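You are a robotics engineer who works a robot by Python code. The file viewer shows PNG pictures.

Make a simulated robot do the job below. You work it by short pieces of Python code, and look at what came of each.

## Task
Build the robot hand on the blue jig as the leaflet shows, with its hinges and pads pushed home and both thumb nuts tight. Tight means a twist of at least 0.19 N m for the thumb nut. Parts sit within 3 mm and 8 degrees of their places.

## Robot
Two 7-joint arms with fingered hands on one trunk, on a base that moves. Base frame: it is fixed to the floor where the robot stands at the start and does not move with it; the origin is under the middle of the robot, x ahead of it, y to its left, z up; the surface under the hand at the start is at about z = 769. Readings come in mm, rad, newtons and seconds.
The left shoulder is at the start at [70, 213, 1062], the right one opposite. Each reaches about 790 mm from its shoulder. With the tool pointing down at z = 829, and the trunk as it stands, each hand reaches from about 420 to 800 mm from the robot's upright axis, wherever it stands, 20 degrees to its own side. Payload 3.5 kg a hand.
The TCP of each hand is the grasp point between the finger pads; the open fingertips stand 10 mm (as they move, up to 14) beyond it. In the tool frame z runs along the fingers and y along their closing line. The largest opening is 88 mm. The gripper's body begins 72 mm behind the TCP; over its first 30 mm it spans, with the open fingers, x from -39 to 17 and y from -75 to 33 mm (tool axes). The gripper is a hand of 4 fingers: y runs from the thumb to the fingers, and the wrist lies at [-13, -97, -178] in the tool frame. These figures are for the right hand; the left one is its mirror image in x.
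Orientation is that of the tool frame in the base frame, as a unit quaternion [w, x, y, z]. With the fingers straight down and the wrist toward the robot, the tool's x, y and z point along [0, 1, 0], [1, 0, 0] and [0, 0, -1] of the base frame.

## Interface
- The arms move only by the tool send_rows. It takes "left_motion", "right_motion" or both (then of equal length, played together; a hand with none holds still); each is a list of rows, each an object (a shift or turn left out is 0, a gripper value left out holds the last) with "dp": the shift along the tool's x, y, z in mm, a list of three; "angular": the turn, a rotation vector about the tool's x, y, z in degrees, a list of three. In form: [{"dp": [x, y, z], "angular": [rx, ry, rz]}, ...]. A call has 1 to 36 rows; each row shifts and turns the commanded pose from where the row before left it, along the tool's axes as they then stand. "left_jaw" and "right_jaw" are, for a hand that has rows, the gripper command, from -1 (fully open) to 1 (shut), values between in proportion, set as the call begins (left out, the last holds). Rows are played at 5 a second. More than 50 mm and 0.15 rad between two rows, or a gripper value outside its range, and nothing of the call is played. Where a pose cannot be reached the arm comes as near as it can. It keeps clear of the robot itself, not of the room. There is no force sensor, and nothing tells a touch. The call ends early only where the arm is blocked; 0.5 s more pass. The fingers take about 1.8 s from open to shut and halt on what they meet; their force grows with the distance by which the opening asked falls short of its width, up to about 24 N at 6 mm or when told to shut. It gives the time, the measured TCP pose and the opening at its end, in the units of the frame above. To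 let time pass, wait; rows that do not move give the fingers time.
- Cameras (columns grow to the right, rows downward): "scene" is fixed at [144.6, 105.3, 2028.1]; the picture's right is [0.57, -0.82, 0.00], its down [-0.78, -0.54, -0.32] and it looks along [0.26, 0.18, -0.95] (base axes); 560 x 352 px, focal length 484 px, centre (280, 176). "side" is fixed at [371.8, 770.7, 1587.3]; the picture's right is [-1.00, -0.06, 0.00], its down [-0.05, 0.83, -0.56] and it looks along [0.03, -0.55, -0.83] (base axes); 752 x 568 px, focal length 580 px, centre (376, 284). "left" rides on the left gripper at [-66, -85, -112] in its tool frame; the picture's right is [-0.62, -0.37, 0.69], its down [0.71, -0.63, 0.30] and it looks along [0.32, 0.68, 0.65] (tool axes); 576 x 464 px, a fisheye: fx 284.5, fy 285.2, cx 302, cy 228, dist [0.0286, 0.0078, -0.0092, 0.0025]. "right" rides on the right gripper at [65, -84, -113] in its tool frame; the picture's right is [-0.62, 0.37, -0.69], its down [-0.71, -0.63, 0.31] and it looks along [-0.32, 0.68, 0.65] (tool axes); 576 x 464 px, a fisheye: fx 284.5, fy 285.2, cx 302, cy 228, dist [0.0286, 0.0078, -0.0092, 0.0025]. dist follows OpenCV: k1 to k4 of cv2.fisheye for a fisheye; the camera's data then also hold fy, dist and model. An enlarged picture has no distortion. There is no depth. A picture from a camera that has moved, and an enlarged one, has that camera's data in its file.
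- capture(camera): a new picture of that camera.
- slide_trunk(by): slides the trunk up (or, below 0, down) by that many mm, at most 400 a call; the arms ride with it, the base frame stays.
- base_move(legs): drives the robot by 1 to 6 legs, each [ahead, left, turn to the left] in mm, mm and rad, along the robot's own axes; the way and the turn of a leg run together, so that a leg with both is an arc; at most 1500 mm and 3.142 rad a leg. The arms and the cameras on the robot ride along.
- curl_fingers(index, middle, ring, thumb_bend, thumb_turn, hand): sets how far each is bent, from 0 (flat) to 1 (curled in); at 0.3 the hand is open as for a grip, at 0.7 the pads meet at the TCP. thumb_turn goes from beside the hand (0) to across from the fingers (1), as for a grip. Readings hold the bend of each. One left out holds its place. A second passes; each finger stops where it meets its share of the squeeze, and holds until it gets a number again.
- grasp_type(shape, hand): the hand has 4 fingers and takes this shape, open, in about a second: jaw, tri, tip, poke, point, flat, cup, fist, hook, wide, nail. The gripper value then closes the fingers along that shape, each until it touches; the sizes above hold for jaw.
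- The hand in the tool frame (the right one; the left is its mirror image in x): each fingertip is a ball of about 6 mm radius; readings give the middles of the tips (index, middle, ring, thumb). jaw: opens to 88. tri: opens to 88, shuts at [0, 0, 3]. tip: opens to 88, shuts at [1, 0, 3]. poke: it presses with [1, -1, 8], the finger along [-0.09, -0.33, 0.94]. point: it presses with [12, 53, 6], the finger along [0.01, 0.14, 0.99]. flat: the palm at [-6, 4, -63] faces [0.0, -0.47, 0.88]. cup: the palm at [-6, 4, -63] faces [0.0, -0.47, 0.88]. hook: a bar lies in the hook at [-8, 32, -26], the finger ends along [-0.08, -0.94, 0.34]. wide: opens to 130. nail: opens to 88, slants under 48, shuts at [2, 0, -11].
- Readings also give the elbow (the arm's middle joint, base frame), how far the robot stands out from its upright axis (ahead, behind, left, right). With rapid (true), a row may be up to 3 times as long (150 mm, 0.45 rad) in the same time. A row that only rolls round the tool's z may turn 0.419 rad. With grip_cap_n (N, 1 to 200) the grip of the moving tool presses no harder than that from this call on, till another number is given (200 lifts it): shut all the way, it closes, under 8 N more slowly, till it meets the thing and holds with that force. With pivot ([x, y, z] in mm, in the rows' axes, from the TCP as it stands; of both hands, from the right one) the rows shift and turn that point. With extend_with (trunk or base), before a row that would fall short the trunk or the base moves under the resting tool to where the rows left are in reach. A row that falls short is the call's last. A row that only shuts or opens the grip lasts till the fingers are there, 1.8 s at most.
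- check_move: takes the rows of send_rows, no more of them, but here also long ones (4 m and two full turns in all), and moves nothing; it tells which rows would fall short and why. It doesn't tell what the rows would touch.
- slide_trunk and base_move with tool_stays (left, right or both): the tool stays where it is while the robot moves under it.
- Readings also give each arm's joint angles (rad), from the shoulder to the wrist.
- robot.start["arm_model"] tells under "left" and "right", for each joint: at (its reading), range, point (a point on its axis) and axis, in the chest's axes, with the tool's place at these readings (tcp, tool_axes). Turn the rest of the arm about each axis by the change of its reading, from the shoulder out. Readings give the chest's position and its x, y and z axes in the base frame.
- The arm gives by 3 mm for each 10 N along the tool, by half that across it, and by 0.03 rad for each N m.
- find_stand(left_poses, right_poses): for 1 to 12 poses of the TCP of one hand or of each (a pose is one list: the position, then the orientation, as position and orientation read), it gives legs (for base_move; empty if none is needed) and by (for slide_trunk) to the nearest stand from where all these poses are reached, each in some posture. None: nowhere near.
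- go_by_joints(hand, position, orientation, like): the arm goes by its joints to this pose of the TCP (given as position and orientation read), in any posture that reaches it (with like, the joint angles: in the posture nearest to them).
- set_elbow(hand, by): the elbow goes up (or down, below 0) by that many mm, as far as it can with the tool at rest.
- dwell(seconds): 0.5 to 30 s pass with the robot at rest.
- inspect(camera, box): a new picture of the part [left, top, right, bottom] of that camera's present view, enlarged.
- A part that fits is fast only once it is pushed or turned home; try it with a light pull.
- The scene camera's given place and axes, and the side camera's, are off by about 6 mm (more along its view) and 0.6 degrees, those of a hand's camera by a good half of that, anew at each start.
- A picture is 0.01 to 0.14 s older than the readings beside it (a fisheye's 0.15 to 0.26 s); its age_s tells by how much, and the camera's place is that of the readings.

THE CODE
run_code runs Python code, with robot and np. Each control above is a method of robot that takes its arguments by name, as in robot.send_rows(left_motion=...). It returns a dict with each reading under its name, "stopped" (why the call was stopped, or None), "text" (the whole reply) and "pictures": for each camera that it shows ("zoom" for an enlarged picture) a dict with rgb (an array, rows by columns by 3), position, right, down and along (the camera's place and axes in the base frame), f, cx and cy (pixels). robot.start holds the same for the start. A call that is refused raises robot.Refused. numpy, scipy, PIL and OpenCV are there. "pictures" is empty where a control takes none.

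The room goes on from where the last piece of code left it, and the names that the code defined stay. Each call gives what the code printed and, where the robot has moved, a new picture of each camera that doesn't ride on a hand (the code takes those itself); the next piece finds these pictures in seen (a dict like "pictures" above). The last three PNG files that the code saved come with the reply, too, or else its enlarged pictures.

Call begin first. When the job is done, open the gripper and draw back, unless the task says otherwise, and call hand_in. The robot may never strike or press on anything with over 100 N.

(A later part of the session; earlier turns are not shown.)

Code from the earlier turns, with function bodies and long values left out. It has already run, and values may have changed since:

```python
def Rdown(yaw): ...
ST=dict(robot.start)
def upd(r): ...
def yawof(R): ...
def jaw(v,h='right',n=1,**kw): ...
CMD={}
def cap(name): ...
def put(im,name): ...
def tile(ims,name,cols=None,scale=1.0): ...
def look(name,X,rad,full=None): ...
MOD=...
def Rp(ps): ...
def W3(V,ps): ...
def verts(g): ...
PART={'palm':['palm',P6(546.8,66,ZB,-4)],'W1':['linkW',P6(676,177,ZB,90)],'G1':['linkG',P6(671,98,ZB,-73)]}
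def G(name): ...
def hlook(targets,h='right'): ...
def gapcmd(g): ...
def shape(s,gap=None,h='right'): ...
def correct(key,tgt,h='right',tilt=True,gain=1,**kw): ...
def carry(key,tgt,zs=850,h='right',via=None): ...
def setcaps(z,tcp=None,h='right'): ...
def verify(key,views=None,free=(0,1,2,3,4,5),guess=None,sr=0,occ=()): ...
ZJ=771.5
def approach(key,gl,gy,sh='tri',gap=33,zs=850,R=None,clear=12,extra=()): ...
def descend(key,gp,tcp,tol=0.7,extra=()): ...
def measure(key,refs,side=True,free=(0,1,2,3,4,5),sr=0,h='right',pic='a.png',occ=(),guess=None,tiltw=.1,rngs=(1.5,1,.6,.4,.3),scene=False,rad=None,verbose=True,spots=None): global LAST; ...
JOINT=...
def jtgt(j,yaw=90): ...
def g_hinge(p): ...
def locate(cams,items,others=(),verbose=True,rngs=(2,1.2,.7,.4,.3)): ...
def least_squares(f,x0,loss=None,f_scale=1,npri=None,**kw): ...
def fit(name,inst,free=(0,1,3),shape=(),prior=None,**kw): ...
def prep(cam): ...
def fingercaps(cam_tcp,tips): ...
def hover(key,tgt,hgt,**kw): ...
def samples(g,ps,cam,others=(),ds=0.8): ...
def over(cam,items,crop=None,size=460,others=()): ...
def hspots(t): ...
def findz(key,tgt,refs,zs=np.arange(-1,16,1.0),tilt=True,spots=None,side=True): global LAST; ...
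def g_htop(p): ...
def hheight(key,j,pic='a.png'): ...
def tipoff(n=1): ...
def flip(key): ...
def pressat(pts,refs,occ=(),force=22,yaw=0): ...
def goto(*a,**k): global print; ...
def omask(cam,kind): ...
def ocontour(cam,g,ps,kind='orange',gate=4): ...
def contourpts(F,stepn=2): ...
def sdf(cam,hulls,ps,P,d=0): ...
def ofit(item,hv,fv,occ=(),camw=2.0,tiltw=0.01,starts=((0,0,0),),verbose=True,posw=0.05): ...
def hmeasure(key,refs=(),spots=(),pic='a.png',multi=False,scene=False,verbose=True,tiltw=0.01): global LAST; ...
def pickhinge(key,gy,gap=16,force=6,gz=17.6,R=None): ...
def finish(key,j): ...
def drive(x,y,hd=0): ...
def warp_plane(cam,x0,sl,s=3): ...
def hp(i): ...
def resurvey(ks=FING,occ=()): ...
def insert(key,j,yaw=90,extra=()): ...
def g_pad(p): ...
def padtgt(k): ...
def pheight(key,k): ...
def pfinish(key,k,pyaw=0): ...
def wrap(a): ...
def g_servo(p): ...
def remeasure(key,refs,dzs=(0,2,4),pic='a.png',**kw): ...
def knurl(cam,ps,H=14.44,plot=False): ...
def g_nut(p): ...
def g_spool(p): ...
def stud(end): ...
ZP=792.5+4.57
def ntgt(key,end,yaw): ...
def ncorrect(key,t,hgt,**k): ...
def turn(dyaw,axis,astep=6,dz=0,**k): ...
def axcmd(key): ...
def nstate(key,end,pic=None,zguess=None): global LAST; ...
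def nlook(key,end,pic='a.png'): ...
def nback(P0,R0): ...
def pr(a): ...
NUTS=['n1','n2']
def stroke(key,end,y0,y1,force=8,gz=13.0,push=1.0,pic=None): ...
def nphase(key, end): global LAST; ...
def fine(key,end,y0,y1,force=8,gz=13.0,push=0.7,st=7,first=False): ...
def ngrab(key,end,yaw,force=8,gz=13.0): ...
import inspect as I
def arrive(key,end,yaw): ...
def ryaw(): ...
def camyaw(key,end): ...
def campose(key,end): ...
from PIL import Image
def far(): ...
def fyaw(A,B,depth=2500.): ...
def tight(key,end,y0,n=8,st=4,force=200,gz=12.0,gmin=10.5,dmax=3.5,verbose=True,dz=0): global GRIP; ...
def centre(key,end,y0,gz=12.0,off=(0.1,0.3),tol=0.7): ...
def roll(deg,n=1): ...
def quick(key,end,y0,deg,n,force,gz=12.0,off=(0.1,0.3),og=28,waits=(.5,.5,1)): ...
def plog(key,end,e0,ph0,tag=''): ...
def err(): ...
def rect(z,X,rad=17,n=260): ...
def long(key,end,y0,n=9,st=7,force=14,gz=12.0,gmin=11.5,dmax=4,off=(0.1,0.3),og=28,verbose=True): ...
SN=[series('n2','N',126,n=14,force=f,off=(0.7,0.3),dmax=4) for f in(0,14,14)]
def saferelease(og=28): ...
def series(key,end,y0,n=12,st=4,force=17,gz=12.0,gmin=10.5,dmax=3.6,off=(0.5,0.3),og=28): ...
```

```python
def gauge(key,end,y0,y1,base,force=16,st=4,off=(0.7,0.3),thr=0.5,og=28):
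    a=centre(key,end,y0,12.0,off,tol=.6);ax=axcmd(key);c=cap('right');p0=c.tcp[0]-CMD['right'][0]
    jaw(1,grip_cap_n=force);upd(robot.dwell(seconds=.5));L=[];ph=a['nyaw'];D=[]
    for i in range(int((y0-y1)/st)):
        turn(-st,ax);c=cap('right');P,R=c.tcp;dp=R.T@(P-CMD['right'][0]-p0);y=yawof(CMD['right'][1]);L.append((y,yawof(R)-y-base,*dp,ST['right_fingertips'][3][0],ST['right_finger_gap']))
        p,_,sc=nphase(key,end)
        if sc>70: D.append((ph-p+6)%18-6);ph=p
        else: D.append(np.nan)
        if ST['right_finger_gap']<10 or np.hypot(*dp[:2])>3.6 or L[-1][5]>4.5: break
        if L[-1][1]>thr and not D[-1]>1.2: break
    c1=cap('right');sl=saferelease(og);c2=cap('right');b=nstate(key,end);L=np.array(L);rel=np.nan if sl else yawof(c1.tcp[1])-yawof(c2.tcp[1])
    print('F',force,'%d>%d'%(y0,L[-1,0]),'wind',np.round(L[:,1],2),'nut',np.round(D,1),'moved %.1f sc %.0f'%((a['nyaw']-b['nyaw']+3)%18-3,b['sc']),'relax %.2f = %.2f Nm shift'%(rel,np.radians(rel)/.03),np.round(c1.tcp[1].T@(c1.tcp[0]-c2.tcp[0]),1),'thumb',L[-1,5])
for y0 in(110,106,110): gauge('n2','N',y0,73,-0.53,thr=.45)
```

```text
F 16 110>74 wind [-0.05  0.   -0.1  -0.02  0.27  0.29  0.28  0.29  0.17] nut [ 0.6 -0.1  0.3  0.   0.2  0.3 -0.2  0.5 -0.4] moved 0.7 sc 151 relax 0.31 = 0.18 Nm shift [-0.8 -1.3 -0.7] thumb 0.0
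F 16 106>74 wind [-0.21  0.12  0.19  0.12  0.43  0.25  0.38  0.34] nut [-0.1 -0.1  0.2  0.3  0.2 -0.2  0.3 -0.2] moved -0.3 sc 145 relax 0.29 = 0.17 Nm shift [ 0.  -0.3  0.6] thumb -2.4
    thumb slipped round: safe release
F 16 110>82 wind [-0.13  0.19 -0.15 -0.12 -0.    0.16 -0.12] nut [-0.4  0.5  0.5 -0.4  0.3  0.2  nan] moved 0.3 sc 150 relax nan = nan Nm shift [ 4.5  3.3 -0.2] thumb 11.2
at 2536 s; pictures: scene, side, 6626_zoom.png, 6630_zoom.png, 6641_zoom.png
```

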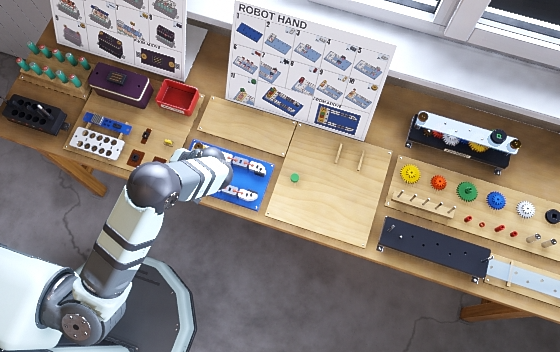

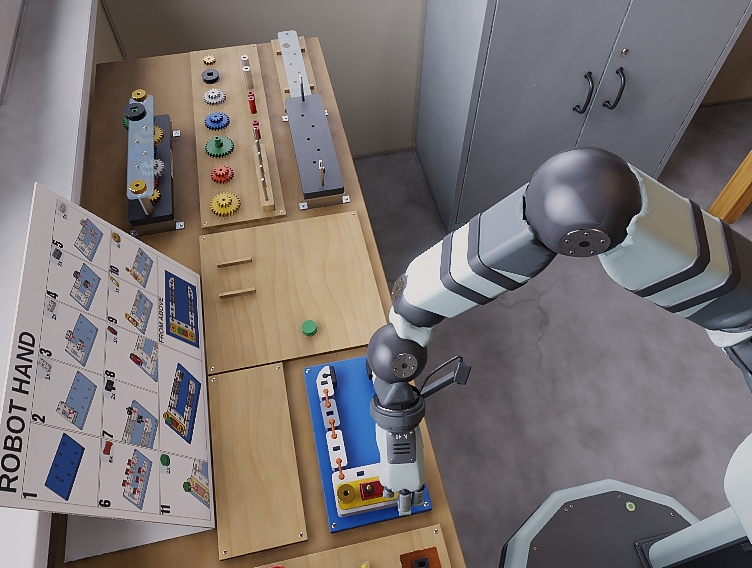

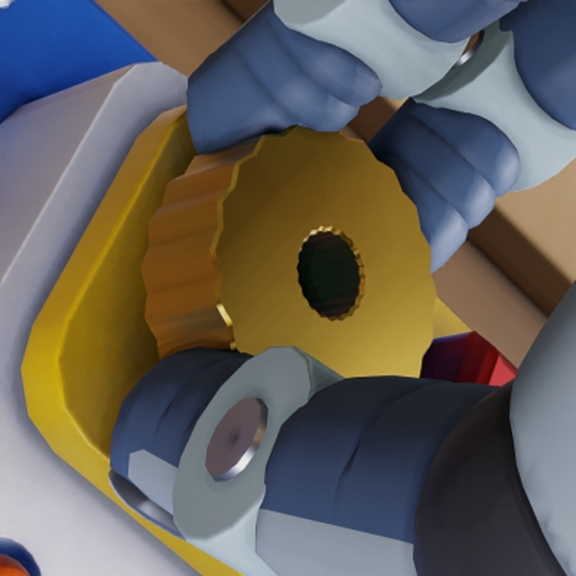

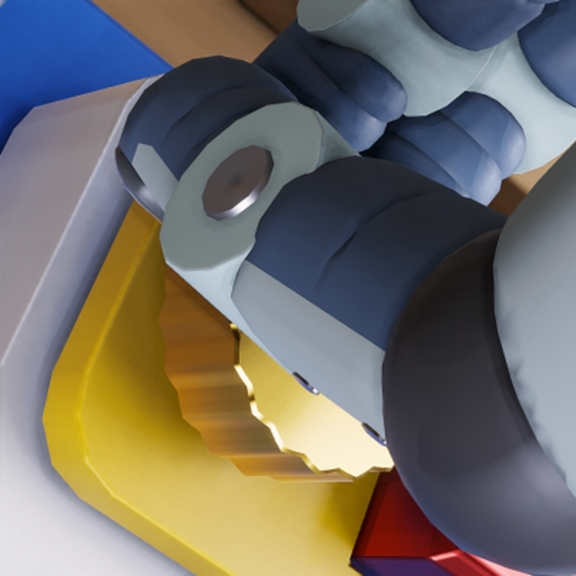

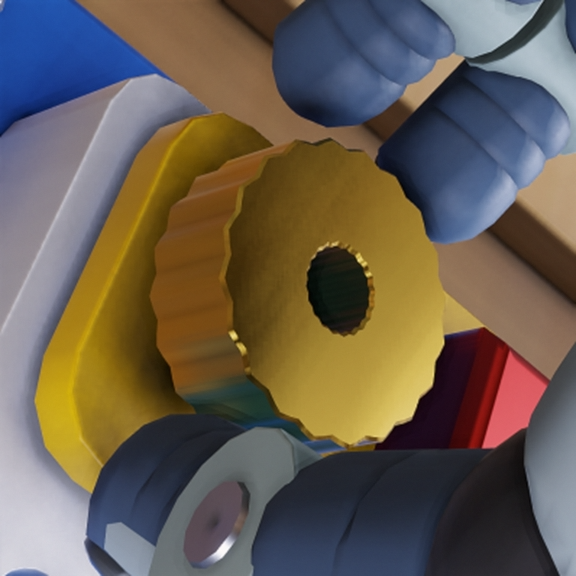

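```python
goto(dP=[0,0,24],step=6);goto([None,None,852]);goto([500,380,850],40)
PART['n2'][1][2]=ZP-0.5
P0,R0=nlook('n2','N',None)
goto([520,330,860],0);drive(85,600)
P0,R0=nlook('n1','F',None)
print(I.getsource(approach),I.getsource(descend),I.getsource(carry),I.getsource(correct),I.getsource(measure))
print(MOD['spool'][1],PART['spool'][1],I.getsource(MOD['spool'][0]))
```

```text
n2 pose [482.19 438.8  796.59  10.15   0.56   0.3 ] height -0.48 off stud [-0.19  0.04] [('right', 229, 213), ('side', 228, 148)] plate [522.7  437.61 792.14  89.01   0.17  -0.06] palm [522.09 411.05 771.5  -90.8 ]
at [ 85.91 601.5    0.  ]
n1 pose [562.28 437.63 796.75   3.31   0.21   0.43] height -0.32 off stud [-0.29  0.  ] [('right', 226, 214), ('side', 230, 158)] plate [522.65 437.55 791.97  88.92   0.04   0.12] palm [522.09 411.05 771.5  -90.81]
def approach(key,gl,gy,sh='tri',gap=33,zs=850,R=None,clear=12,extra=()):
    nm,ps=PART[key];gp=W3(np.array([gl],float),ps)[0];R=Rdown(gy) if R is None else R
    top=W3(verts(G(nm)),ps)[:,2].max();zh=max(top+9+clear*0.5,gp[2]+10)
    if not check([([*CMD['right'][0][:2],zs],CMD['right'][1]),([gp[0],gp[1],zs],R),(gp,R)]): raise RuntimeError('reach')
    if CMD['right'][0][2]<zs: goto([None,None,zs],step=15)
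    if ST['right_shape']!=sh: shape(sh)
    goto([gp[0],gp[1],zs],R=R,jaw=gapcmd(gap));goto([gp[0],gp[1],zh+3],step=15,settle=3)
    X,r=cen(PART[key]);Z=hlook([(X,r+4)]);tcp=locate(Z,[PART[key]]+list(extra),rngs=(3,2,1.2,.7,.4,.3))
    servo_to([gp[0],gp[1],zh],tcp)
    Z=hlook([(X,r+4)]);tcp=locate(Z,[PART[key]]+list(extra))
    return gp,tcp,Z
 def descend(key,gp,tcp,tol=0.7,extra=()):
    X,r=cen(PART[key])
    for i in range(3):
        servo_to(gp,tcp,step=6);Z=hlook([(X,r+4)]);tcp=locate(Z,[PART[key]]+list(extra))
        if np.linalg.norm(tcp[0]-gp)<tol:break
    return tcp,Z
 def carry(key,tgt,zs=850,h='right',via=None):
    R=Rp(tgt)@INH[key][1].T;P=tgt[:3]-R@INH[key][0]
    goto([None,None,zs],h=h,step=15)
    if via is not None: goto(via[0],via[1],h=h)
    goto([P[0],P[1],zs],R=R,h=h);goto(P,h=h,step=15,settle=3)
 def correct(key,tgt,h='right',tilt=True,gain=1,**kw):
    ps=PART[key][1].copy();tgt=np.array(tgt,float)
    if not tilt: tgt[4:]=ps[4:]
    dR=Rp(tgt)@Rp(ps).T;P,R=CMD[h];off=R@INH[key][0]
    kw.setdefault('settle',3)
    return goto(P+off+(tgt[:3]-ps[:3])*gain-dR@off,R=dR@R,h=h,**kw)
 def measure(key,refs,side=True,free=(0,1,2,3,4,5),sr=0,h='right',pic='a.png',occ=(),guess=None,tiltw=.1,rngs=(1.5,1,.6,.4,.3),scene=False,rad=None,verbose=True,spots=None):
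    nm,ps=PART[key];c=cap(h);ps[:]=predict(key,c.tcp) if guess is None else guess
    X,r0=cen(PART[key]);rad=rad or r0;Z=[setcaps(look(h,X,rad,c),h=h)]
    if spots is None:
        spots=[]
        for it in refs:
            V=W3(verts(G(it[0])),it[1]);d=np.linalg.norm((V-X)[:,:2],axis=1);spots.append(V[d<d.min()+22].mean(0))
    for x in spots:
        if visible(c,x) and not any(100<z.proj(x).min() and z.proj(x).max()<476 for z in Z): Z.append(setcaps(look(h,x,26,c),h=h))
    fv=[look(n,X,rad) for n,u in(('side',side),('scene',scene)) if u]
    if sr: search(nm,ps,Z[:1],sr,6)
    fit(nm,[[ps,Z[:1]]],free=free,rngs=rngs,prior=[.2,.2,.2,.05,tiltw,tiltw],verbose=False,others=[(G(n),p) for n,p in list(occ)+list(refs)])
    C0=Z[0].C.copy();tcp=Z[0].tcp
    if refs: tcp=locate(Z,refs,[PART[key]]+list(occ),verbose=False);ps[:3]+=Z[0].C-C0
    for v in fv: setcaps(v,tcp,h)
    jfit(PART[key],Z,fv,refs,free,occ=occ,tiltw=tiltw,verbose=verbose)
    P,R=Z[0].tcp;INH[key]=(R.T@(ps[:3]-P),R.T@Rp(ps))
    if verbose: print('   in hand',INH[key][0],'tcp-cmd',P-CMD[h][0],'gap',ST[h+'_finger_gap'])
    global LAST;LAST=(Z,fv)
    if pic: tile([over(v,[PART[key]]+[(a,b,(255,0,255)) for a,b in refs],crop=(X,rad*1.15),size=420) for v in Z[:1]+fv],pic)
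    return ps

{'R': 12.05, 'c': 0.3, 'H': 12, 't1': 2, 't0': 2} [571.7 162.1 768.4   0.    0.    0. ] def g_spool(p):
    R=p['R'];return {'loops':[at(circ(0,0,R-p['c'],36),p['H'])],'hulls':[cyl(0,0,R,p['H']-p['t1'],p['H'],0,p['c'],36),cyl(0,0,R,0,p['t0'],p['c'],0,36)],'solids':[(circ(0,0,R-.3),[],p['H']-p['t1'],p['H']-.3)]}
at 2548 s; pictures: scene, side, 6666_zoom.png, 6667_zoom.png, 6669_zoom.png
```

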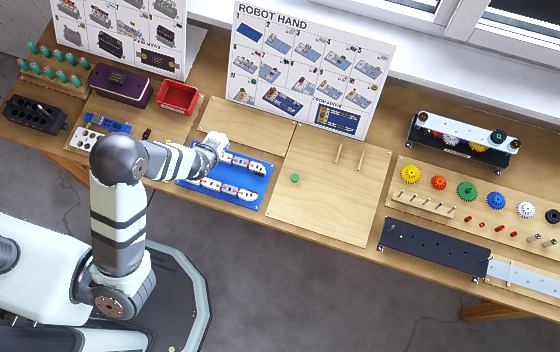

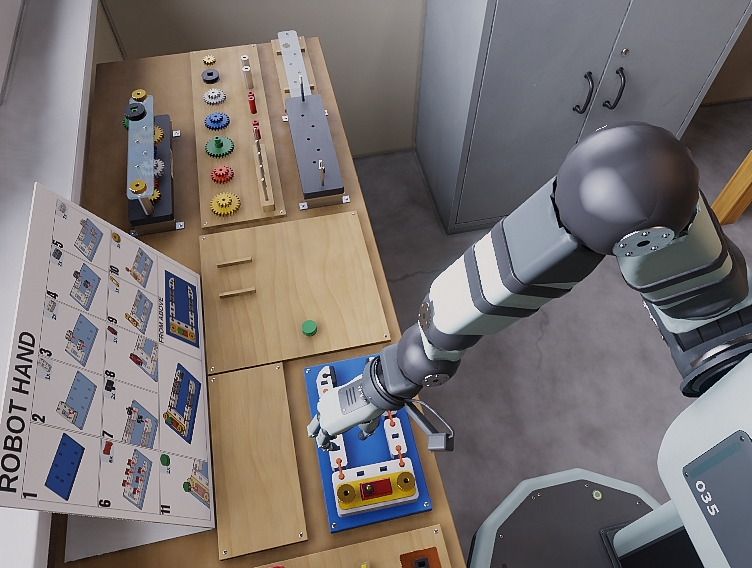

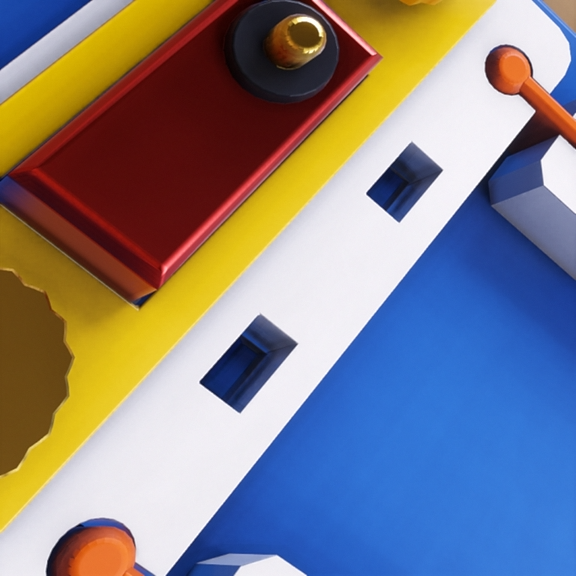

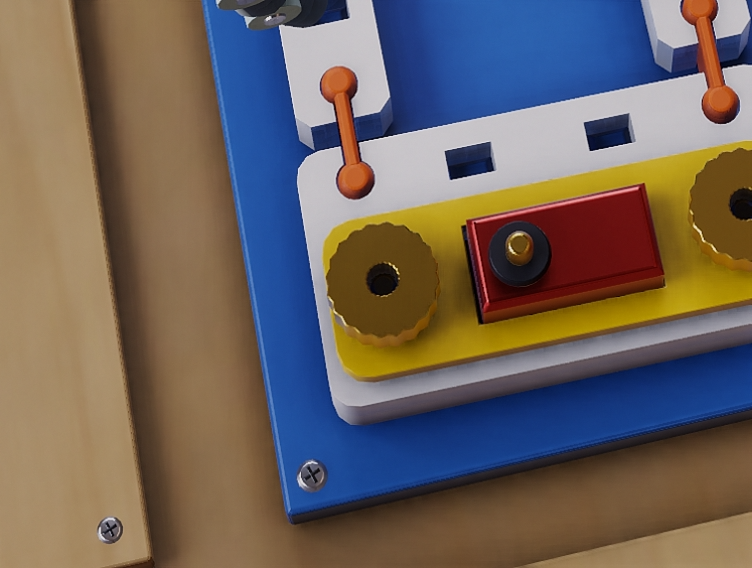

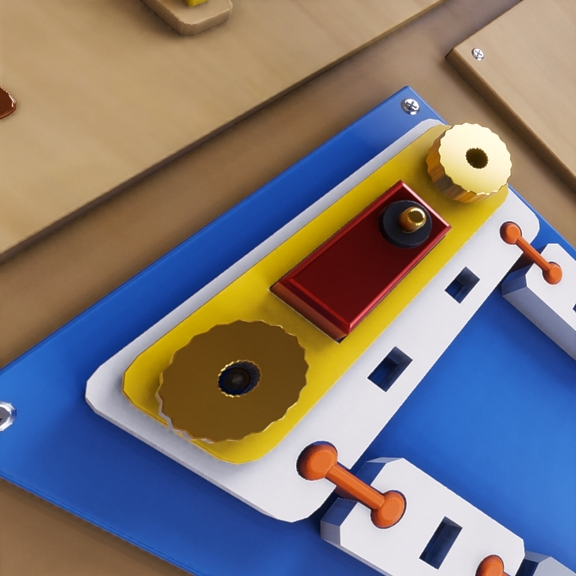

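```python
goto([540,380,850],60);drive(85,640)
print(arrive('n1','F',110))
L=series('n1','F',110,n=12,force=0);bF=L[:,1].mean();print(bF)
for y0 in(110,102,106,98): gauge('n1','F',y0,57,bF,force=17,off=(0.6,0.3),thr=.62)
```

```text
at [ 83.45 640.52   0.  ]
{'h': np.float64(-0.7992540104437467), 'ph': np.float64(2.506733115999566), 'yaw': np.float64(108.97329766340053), 'off': array([ 0.59,  0.12, 13.5 ]), 'sc': np.float64(163.37432832045215), 'e': array([ 1.1 , -0.03, -1.3 ]), 'nyaw': np.float64(3.480030779400092)}
F 0 n 12 yawerr [-0.9  -0.78 -0.73 -0.8  -0.73 -1.02 -0.75 -0.76 -0.72 -0.91 -0.79 -1.02] dp [ 0.2 -0.4 -0.9]
-0.826431248414161
F 17 110>81 wind [0.21 0.13 0.15 0.44 0.47 0.58 0.7 ] nut [ 0.2 -0.   0.2  0.3  0.4  0.  -0.1] moved -0.7 sc 141 relax 0.49 = 0.29 Nm shift [ 0.5 -1.7  1.8] thumb -1.6
F 17 102>86 wind [ 0.01 -0.04  0.18  0.64] nut [-0.1  0.4  0.3  0.1] moved 0.5 sc 158 relax 0.37 = 0.21 Nm shift [-1.1  0.5 -1.3] thumb -2.9
F 17 106>86 wind [-0.02  0.07  0.09  0.3   0.76] nut [ 0.  -0.   0.4  0.1  0. ] moved 0.2 sc 146 relax 0.73 = 0.43 Nm shift [0.1 0.5 1.2] thumb -2.6
F 17 98>82 wind [0.05 0.04 0.33 0.24] nut [0.1 0.  0.  0.4] moved 0.1 sc 153 relax 0.16 = 0.09 Nm shift [-0.5  0.4 -0.1] thumb 6.0
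at 2620 s; pictures: scene, side, 6924_zoom.png, 6925_zoom.png, 6926_zoom.png
```

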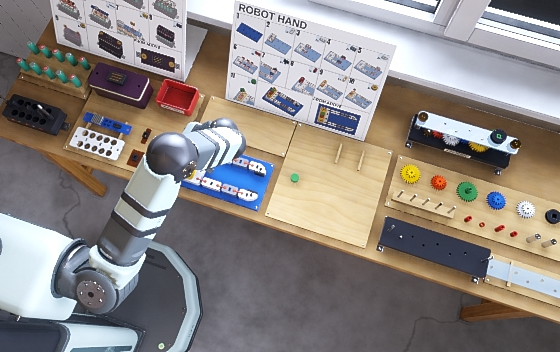

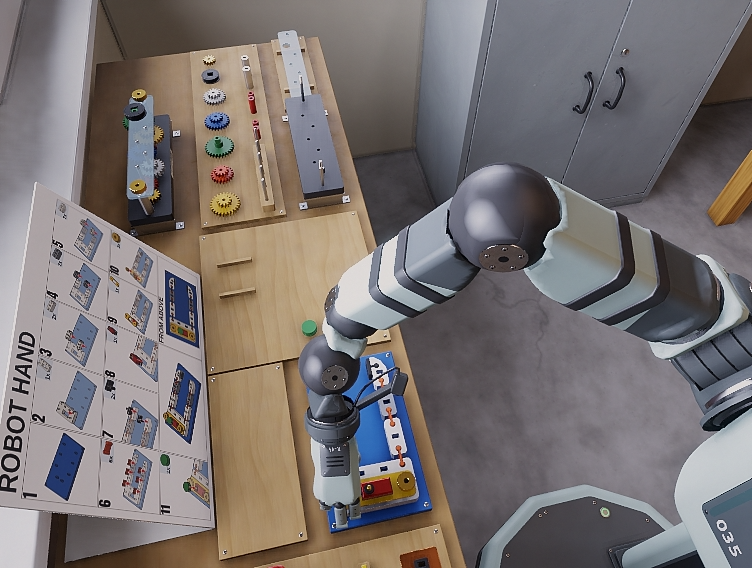

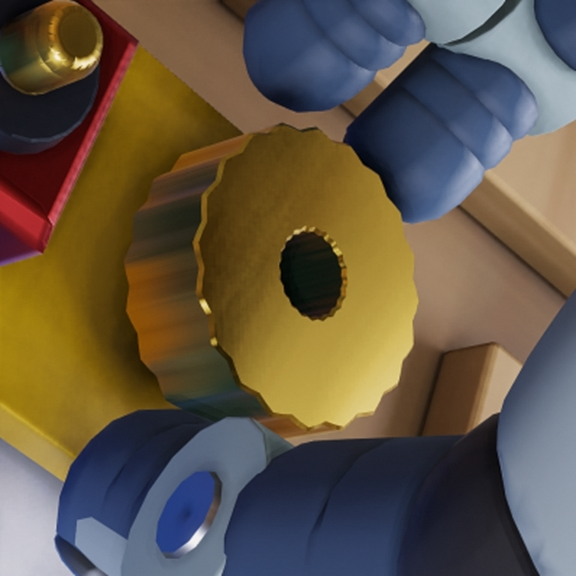

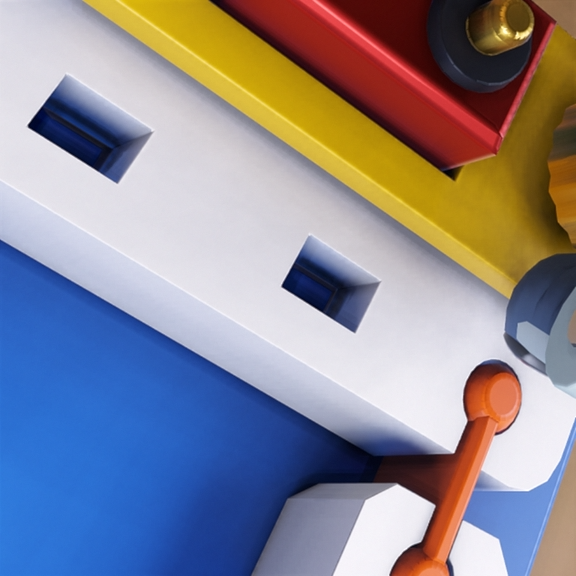

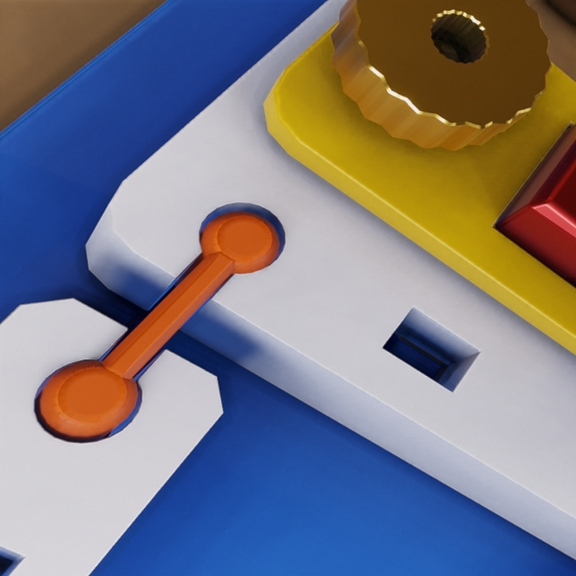

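```python
goto(dP=[0,0,24],step=6);goto([None,None,852]);goto([540,380,850],60);drive(25,640)
print(arrive('n2','N',126))
L=series('n2','N',126,n=12,force=0);bN=L[:,1].mean();print(bN)
for y0,f in((132,17),(106,17),(102,17),(138,17)): gauge('n2','N',y0,73,bN,force=f,off=(0.7,0.3),thr=.5)
```

```text
at [ 26.27 641.12   0.  ]
{'h': np.float64(-0.9970163937121015), 'ph': np.float64(10.603807698747318), 'yaw': np.float64(125.36542039236595), 'off': array([ 1.33,  0.06, 13.31]), 'sc': np.float64(146.80840913024946), 'e': array([ 1.28, -0.1 , -0.65]), 'nyaw': np.float64(9.969228091113264)}
F 0 n 12 yawerr [-0.83 -0.59 -0.65 -0.65 -0.86 -0.59 -0.39 -0.34 -0.45 -0.62 -0.5  -0.64] dp [-0.6 -0.2  0.7]
-0.592656534326462
F 17 132>104 wind [ 0.11 -0.15  0.08  0.22  0.3   0.48  0.53] nut [-0.7  0.6  0.3 -0.1  0.2 -0.1  0.1] moved -0.9 sc 162 relax 0.52 = 0.30 Nm shift [-1.4  0.9  0.4] thumb -3.0
F 17 106>73 wind [ 0.2   0.03  0.12  0.29  0.35  0.22  0.22 -0.1 ] nut [ 0.   0.1  0.1  1.  -0.8  0.1  0.  -0.2] moved -0.6 sc 165 relax 0.01 = 0.01 Nm shift [-1.9  0.9 -0.7] thumb -2.8
F 17 102>74 wind [0.16 0.09 0.24 0.11 0.12 0.25 0.18] nut [ 0.1  1.   0.7 -0.  -0.   0.3  0.5] moved 11.0 sc 53 relax 0.32 = 0.18 Nm shift [0.3 0.9 1.4] thumb -1.9
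F 17 138>110 wind [ 0.08 -0.29  0.24  0.12  0.24  0.28  0.5 ] nut [ 0.3  0.2 -0.1  0.6 -0.1  0.2  0.1] moved 0.7 sc 138 relax 0.42 = 0.25 Nm shift [-2.2  0.4  0.7] thumb -3.4
at 2708 s; pictures: scene, side, 7217_zoom.png, 7224_zoom.png, 7225_zoom.png
```

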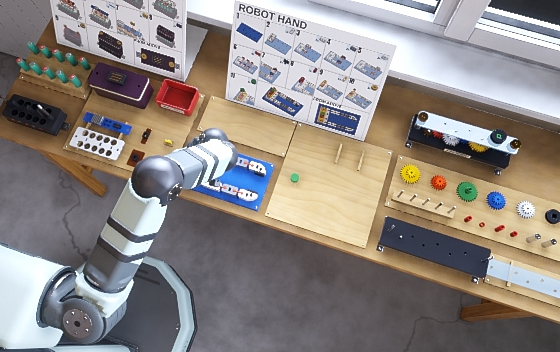

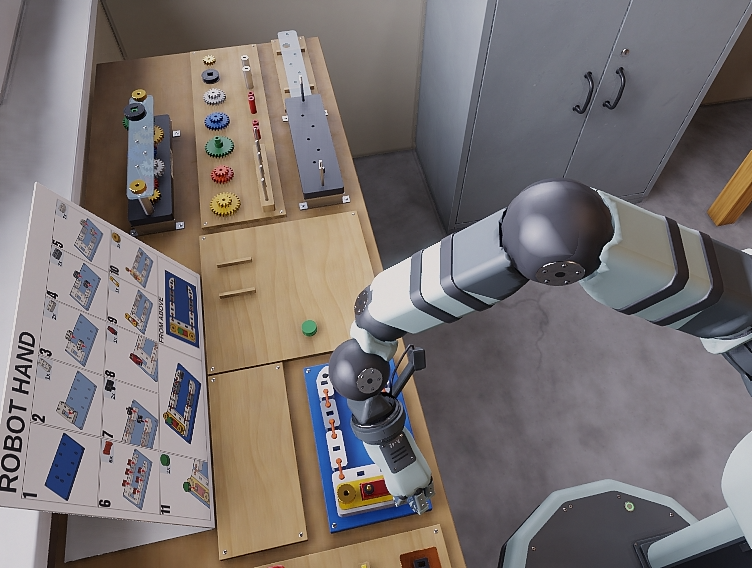

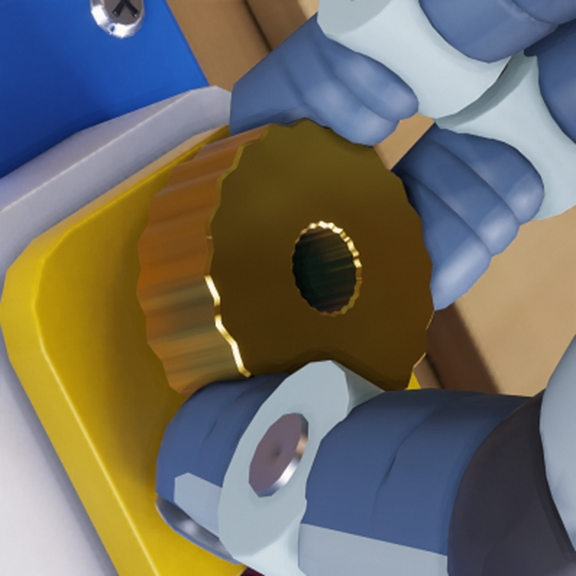

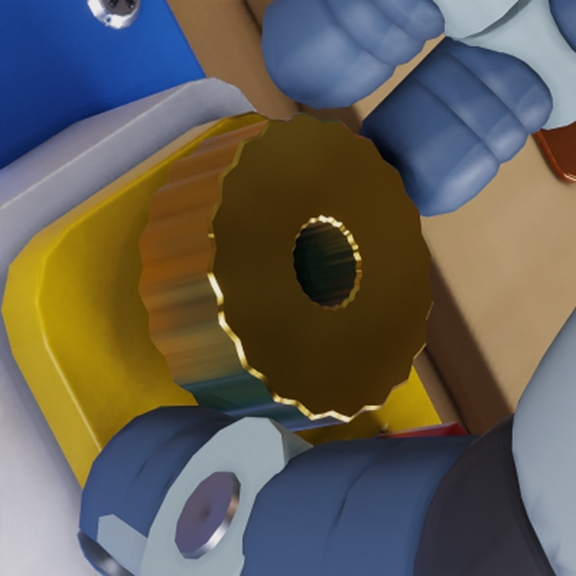

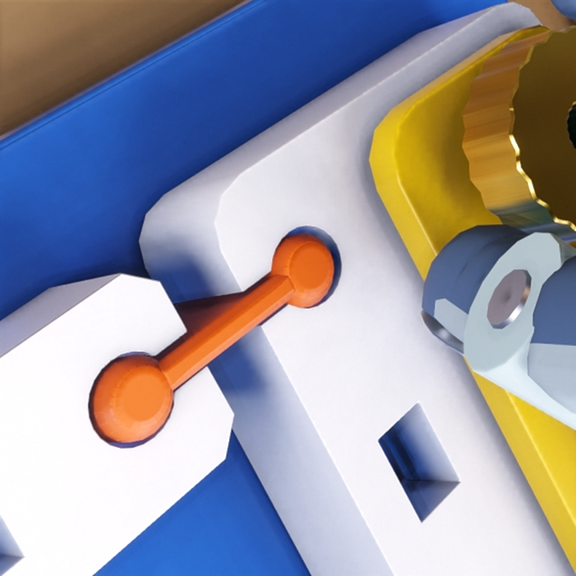

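```python
goto(dP=[0,0,24],step=6);goto([None,None,852]);goto([500,380,850],40)
PART['n2'][1][2]=ZP-0.5
P0,R0=nlook('n2','N',None)
goto([520,330,860],0);drive(60,560)
ims=[]
for k,j in(('h1','F0'),('h2','N0'),('h3','F1'),('h4','N1'),('h6','F2'),('h5','N2')):
    t=jtgt(j);goto([t[0]+8,t[1]-45,845],0,settle=3);ims+=hheight(k,j,None)[:1]
tile(ims[:3],'a.png');tile(ims[3:],'b.png')
```

```text
n2 pose [481.96 438.77 796.51   9.27   0.31   0.27] height -0.56 off stud [-0.21  0.01] [('right', 229, 213), ('side', 228, 155)] plate [522.5  437.61 792.22  89.02   0.15  -0.2 ] palm [521.87 411.03 771.5  -90.83]
at [ 60.06 560.67   0.  ]
h1 F0 pose [563.78 398.41 771.4   89.74  -0.45   0.  ] over home -0.10 (outline -0.07) [('right', 64, 64), ('side', 64, 50)]
h2 N0 pose [479.58 398.78 771.31  89.14  -0.31   0.  ] over home -0.19 (outline -0.16) [('right', 64, 61), ('side', 64, 55)]
h3 F1 pose [563.73 340.59 771.42  89.83  -0.27   0.  ] over home -0.08 (outline 0.14) [('right', 64, 62), ('side', 64, 53)]
h4 N1 pose [479.55 340.52 771.4   90.11  -0.38   0.  ] over home -0.10 (outline 0.08) [('right', 64, 61), ('side', 64, 57)]
h6 F2 pose [564.18 292.84 771.47  88.98  -0.33   0.  ] over home -0.03 (outline 0.26) [('right', 64, 60), ('side', 64, 51)]
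h5 N2 pose [480.11 293.14 771.46  90.3   -0.39   0.  ] over home -0.04 (outline 0.09) [('right', 64, 61), ('side', 64, 53)]
at 2729 s; pictures: scene, side, a.png, b.png
```

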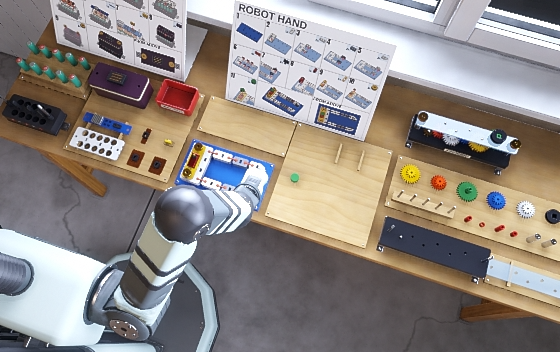

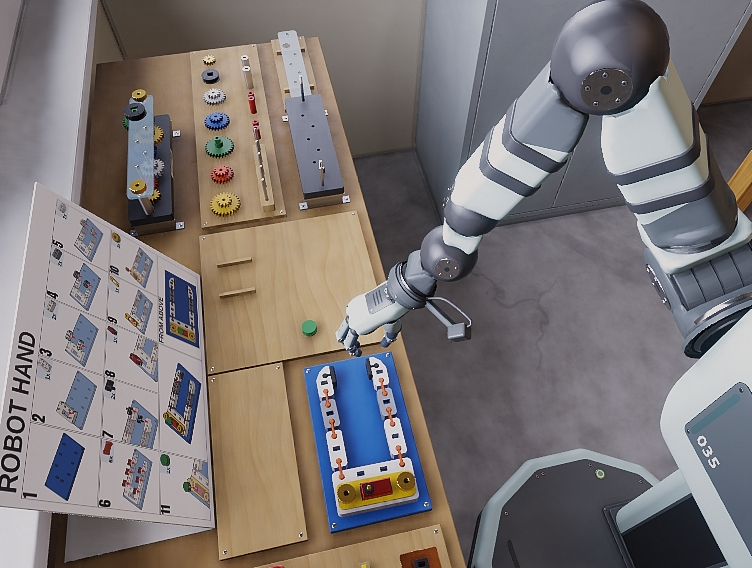

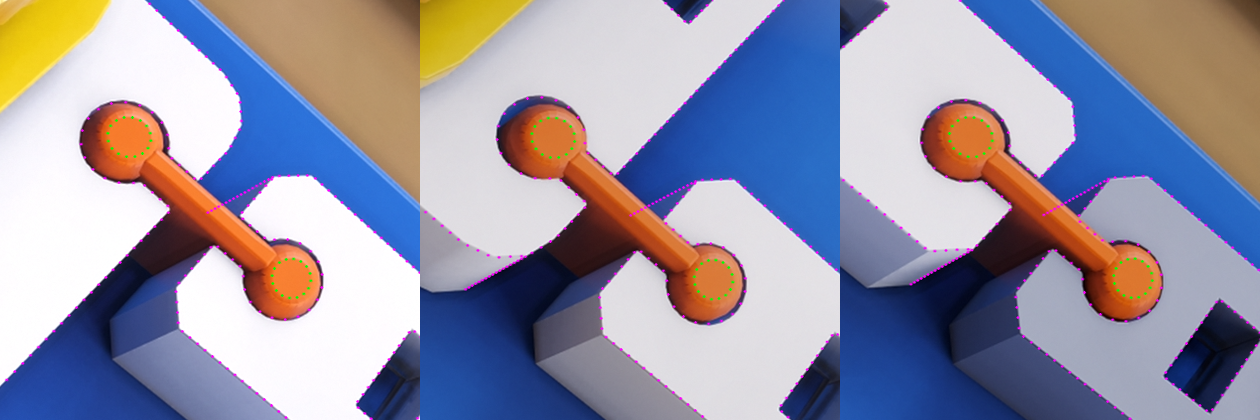

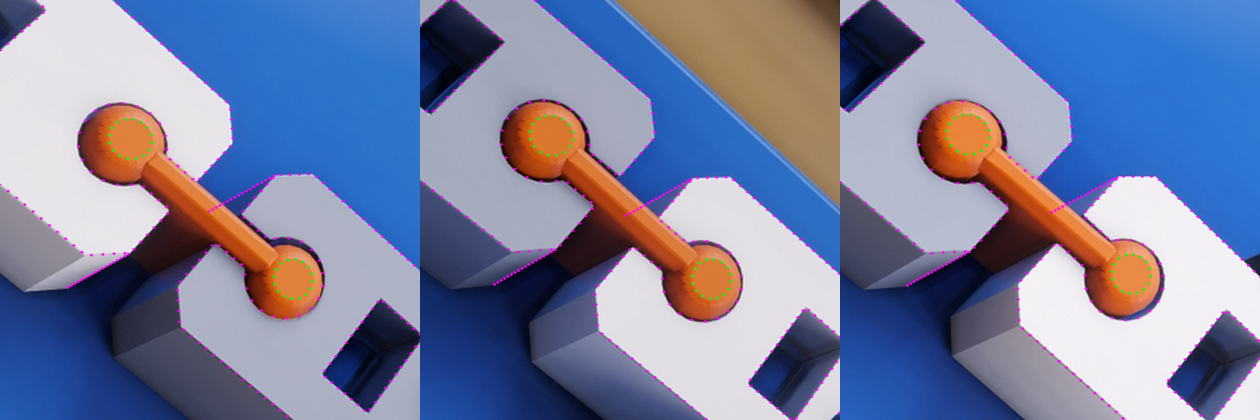

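```python
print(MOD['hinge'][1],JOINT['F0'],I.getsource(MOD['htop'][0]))
import glob
V=W3(verts(G('htop')),PART['h1'][1]);print(V.min(0),V.max(0))
V=W3(verts(G('hinge')),PART['h1'][1]);print(V.min(0),V.max(0))
```

```text
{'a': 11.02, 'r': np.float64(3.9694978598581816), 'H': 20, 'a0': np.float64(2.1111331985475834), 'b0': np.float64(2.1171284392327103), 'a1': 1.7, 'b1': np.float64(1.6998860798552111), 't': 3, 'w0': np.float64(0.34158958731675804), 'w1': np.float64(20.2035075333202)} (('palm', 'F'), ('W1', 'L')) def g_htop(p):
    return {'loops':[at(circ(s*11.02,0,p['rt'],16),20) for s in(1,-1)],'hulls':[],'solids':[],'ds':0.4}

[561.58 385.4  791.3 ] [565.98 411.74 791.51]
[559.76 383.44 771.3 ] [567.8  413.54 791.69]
at 2729 s; pictures: none, as the robot has not moved
```

```python
occ=[PART[k] for k in('plate','servo','n1','n2','h1','h2')]
goto([None,None,850])
Z=pressat([np.r_[PART['h2'][1][:2],ZJ+20.1]],[PART['palm'],PART['W2']],occ,force=22);goto([None,None,850]);im=[Z[0].rgb]
Z=pressat([np.r_[PART['h1'][1][:2],ZJ+20.1]],[PART['palm'],PART['W1']],occ,force=22);goto([None,None,850]);im+=[Z[0].rgb]
Image.fromarray(np.hstack(im)).save('a.png')
shape('tri',33);ims=[]
for k,j in(('h1','F0'),('h2','N0')):
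    t=jtgt(j);goto([t[0]+8,t[1]-45,845],0,settle=3);hheight(k,j,None)
for k,t_ in(('p1','tA'),('p2','tB')):
    t=padtgt(t_);goto([t[0]+8,t[1]-45,845],0,settle=3);ims+=pheight(k,t_);print('   target',t)
tile(ims,'b.png')
```

```text
press: tip centre [ 1.75 -0.06  3.35] force about 16 N
   press: tip centre [0.57 0.74 4.52] force about 17 N
h1 F0 pose [563.72 398.44 771.39  89.89  -0.06   0.  ] over home -0.11 (outline -0.19) [('right', 64, 64), ('side', 64, 46)]
h2 N0 pose [479.25 398.66 771.23  88.8   -0.28   0.  ] over home -0.27 (outline -0.16) [('right', 64, 60), ('side', 64, 51)]
p1 pose [482.49 256.75 771.38  -1.75   0.18  -1.56] over home -0.12 [('right', 111, 98), ('side', 204, 156)]
   target [482.33 256.81 771.5   -1.97   0.     0.  ]
p2 pose [ 561.62  257.22  771.19 -180.15    1.42   -0.05] over home -0.31 [('right', 218, 94), ('side', 172, 118)]
   target [ 561.24  257.03  771.5  -179.66    0.      0.  ]
at 2759 s; pictures: scene, side, a.png, b.png
```

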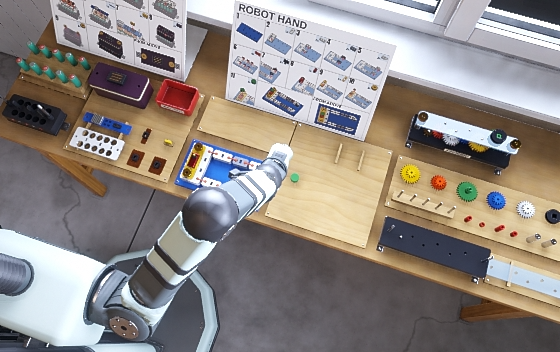

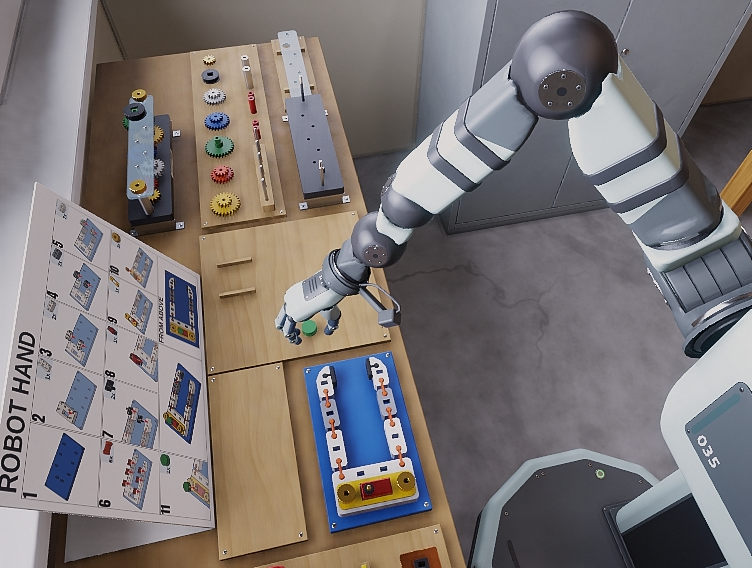

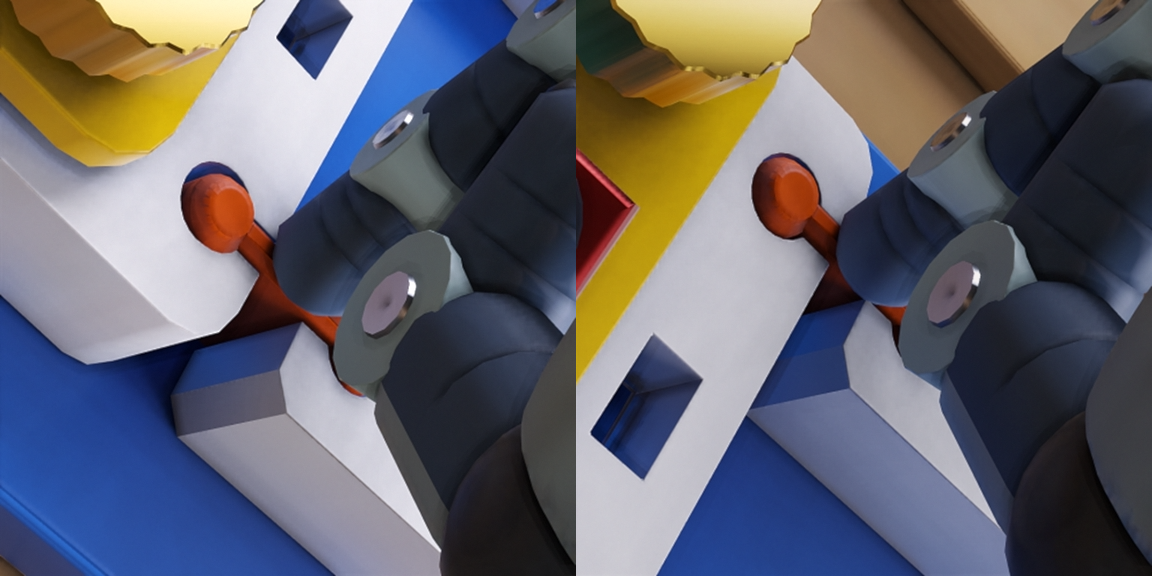

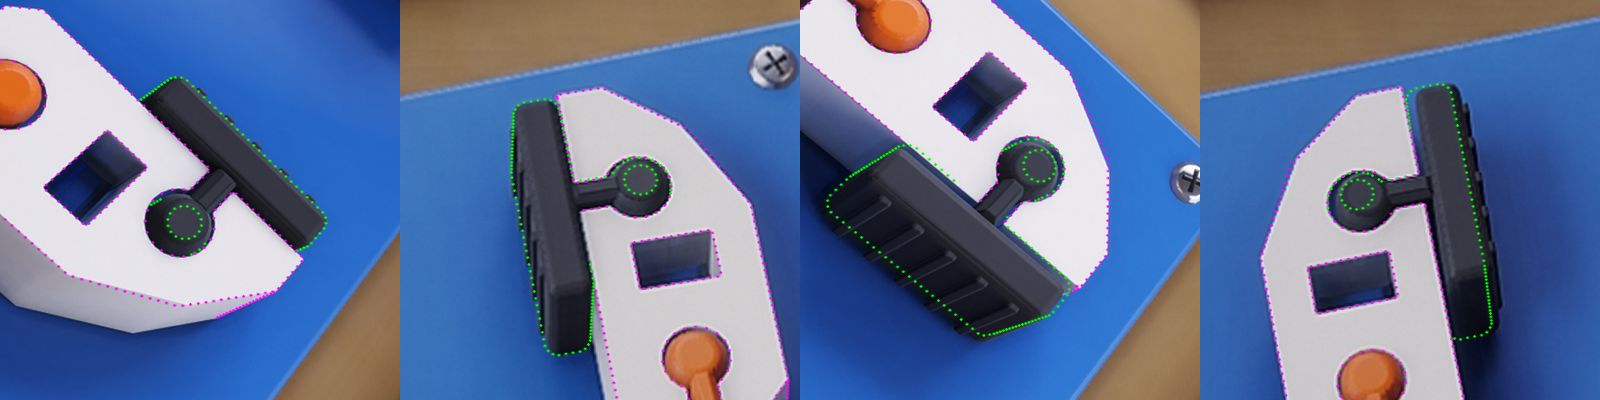

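```python
t=padtgt('tB');X=t[:3]+Rp(t)@[5,0,16];c=cap('right');Z=[setcaps(look('right',X,30,c))];s=setcaps(look('side',X,30),c.tcp)
locate(Z,[PART['tB']],[('pad',t)],verbose=False);oth=[(G('tipB') if PART['tB'][0]=='tipB' else G(PART['tB'][0]),PART['tB'][1])];res=[]
for dy in(-6,-4,-2,0,2,4,6):
    for dx in(-1,-.5,0):
        a=t.copy();a[3]+=dy;a[0]+=dx;q=fit('pad',[[a,Z+[s]]],free=(0,1,2,3,4,5),rngs=(.6,.4,.3),prior=[0,0,0,0,.05,.05],others=oth,verbose=False);res.append((sum(x[2] for x in q),a,q))
res.sort(key=lambda r:-r[0])
for r in res[:3]: print(r[0],r[1],r[2])
PART['p2'][1][:]=res[0][1];print('target',t,'tip',PART['tB'][1])
tile([over(v,[PART['p2']],crop=(X,24),size=600) for v in Z+[s]],'a.png')
```

```text
324 [ 560.51  257.12  771.42 -180.47   -0.13    0.  ] [('right', 211, 193), ('side', 210, 131)]
324 [ 560.52  257.12  771.4  -180.5    -0.11    0.01] [('right', 211, 192), ('side', 210, 132)]
318 [ 560.52  257.11  771.42 -180.49   -0.15   -0.02] [('right', 212, 190), ('side', 210, 128)]
target [ 561.23  257.04  771.5  -179.67    0.      0.  ] tip [564.17 268.08 771.5  -89.67   0.     0.  ]
at 2759 s; pictures: a.png
```

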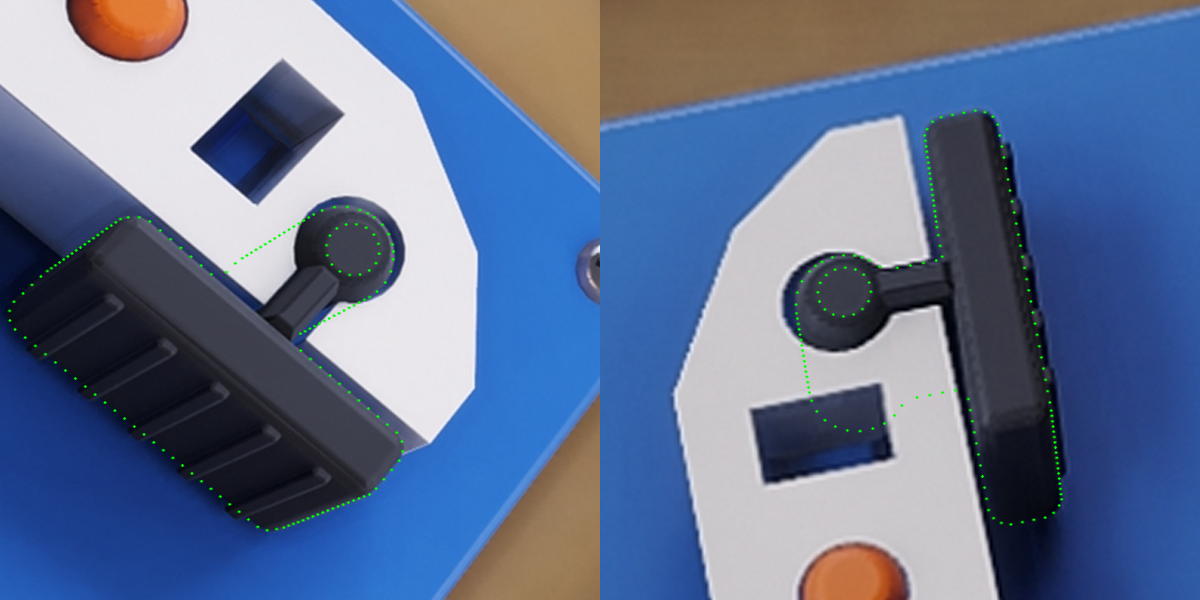

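```python
goto([None,None,860]);drive(85,540)
goto([540,370,850],0,settle=3)
X=[527,438,805];Z=hlook([(X,34),([522,412,789],35)]);occ=[PART[k] for k in ['plate','servo','h1','h2']+NUTS]
s0=setcaps(look('side',[522,425,795],70));fit('palm',[[PART['palm'][1],[s0]]],others=[(G(n),p) for n,p in occ],rngs=(1.5,.8,.5,.4),verbose=False)
tcp=locate(Z,[PART['palm']],occ);s=setcaps(look('side',X,34),tcp)
print(PART['servo'][1]);fit('servo',[[PART['servo'][1],[Z[0],s]]],free=(0,1,2,3,4,5),rngs=(1.2,.8,.5,.3),prior=[0,0,0,0,.05,.05],others=[(G(n),p) for n,p in[PART['plate'],PART['n1'],PART['n2']]])
print(PART['servo'][1],PART['palm'][1]);tile([over(v,[PART['servo']],crop=(X,30),size=560) for v in(Z[0],s)],'b.png')
goto([560,250,860],0);verify('spool',free=(0,1));print(PART['spool'][1])
gp,tcp,Z=approach('spool',[0,0,11.8],0,gap=33)
put(over(Z[0],[PART['spool']],size=576),'a.png')
```

```text
at [ 86.35 540.37   0.  ]
locate [-0.94 -0.45  0.01] [(263, 260), (280, 278)] TCP [539.64 372.39 849.01] yaw -0.61 tcp-cmd [-0.36  2.39 -0.99]
[523.   437.99 771.5   -0.83   0.     0.  ]
servo [[524.48, 437.46, 771.13, -0.42, -0.6, -3.52]] [('right', 215, 144), ('side', 145, 105)]
[524.48 437.46 771.13  -0.42  -0.6   -3.52] [521.86 411.02 771.5  -90.81   0.     0.  ]
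spool [[571.76, 162.33, 768.4, 0.0, 0.0, 0.0]] [('side', 24, 8), ('scene', 232, 158)]
[571.76 162.33 768.4    0.     0.     0.  ]
every row is in reach
locate [ 0.8  -0.15 -0.23] [(206, 139)] TCP [571.78 161.59 796.99] yaw -0.71 tcp-cmd [ 0.01 -0.74 -1.41]
locate [ 0.63  1.42 -1.07] [(203, 122)] TCP [572.27 162.43 795.59] yaw -0.59 tcp-cmd [ 0.52 -0.64 -1.22]
at 2769 s; pictures: scene, side, b.png, a.png
```

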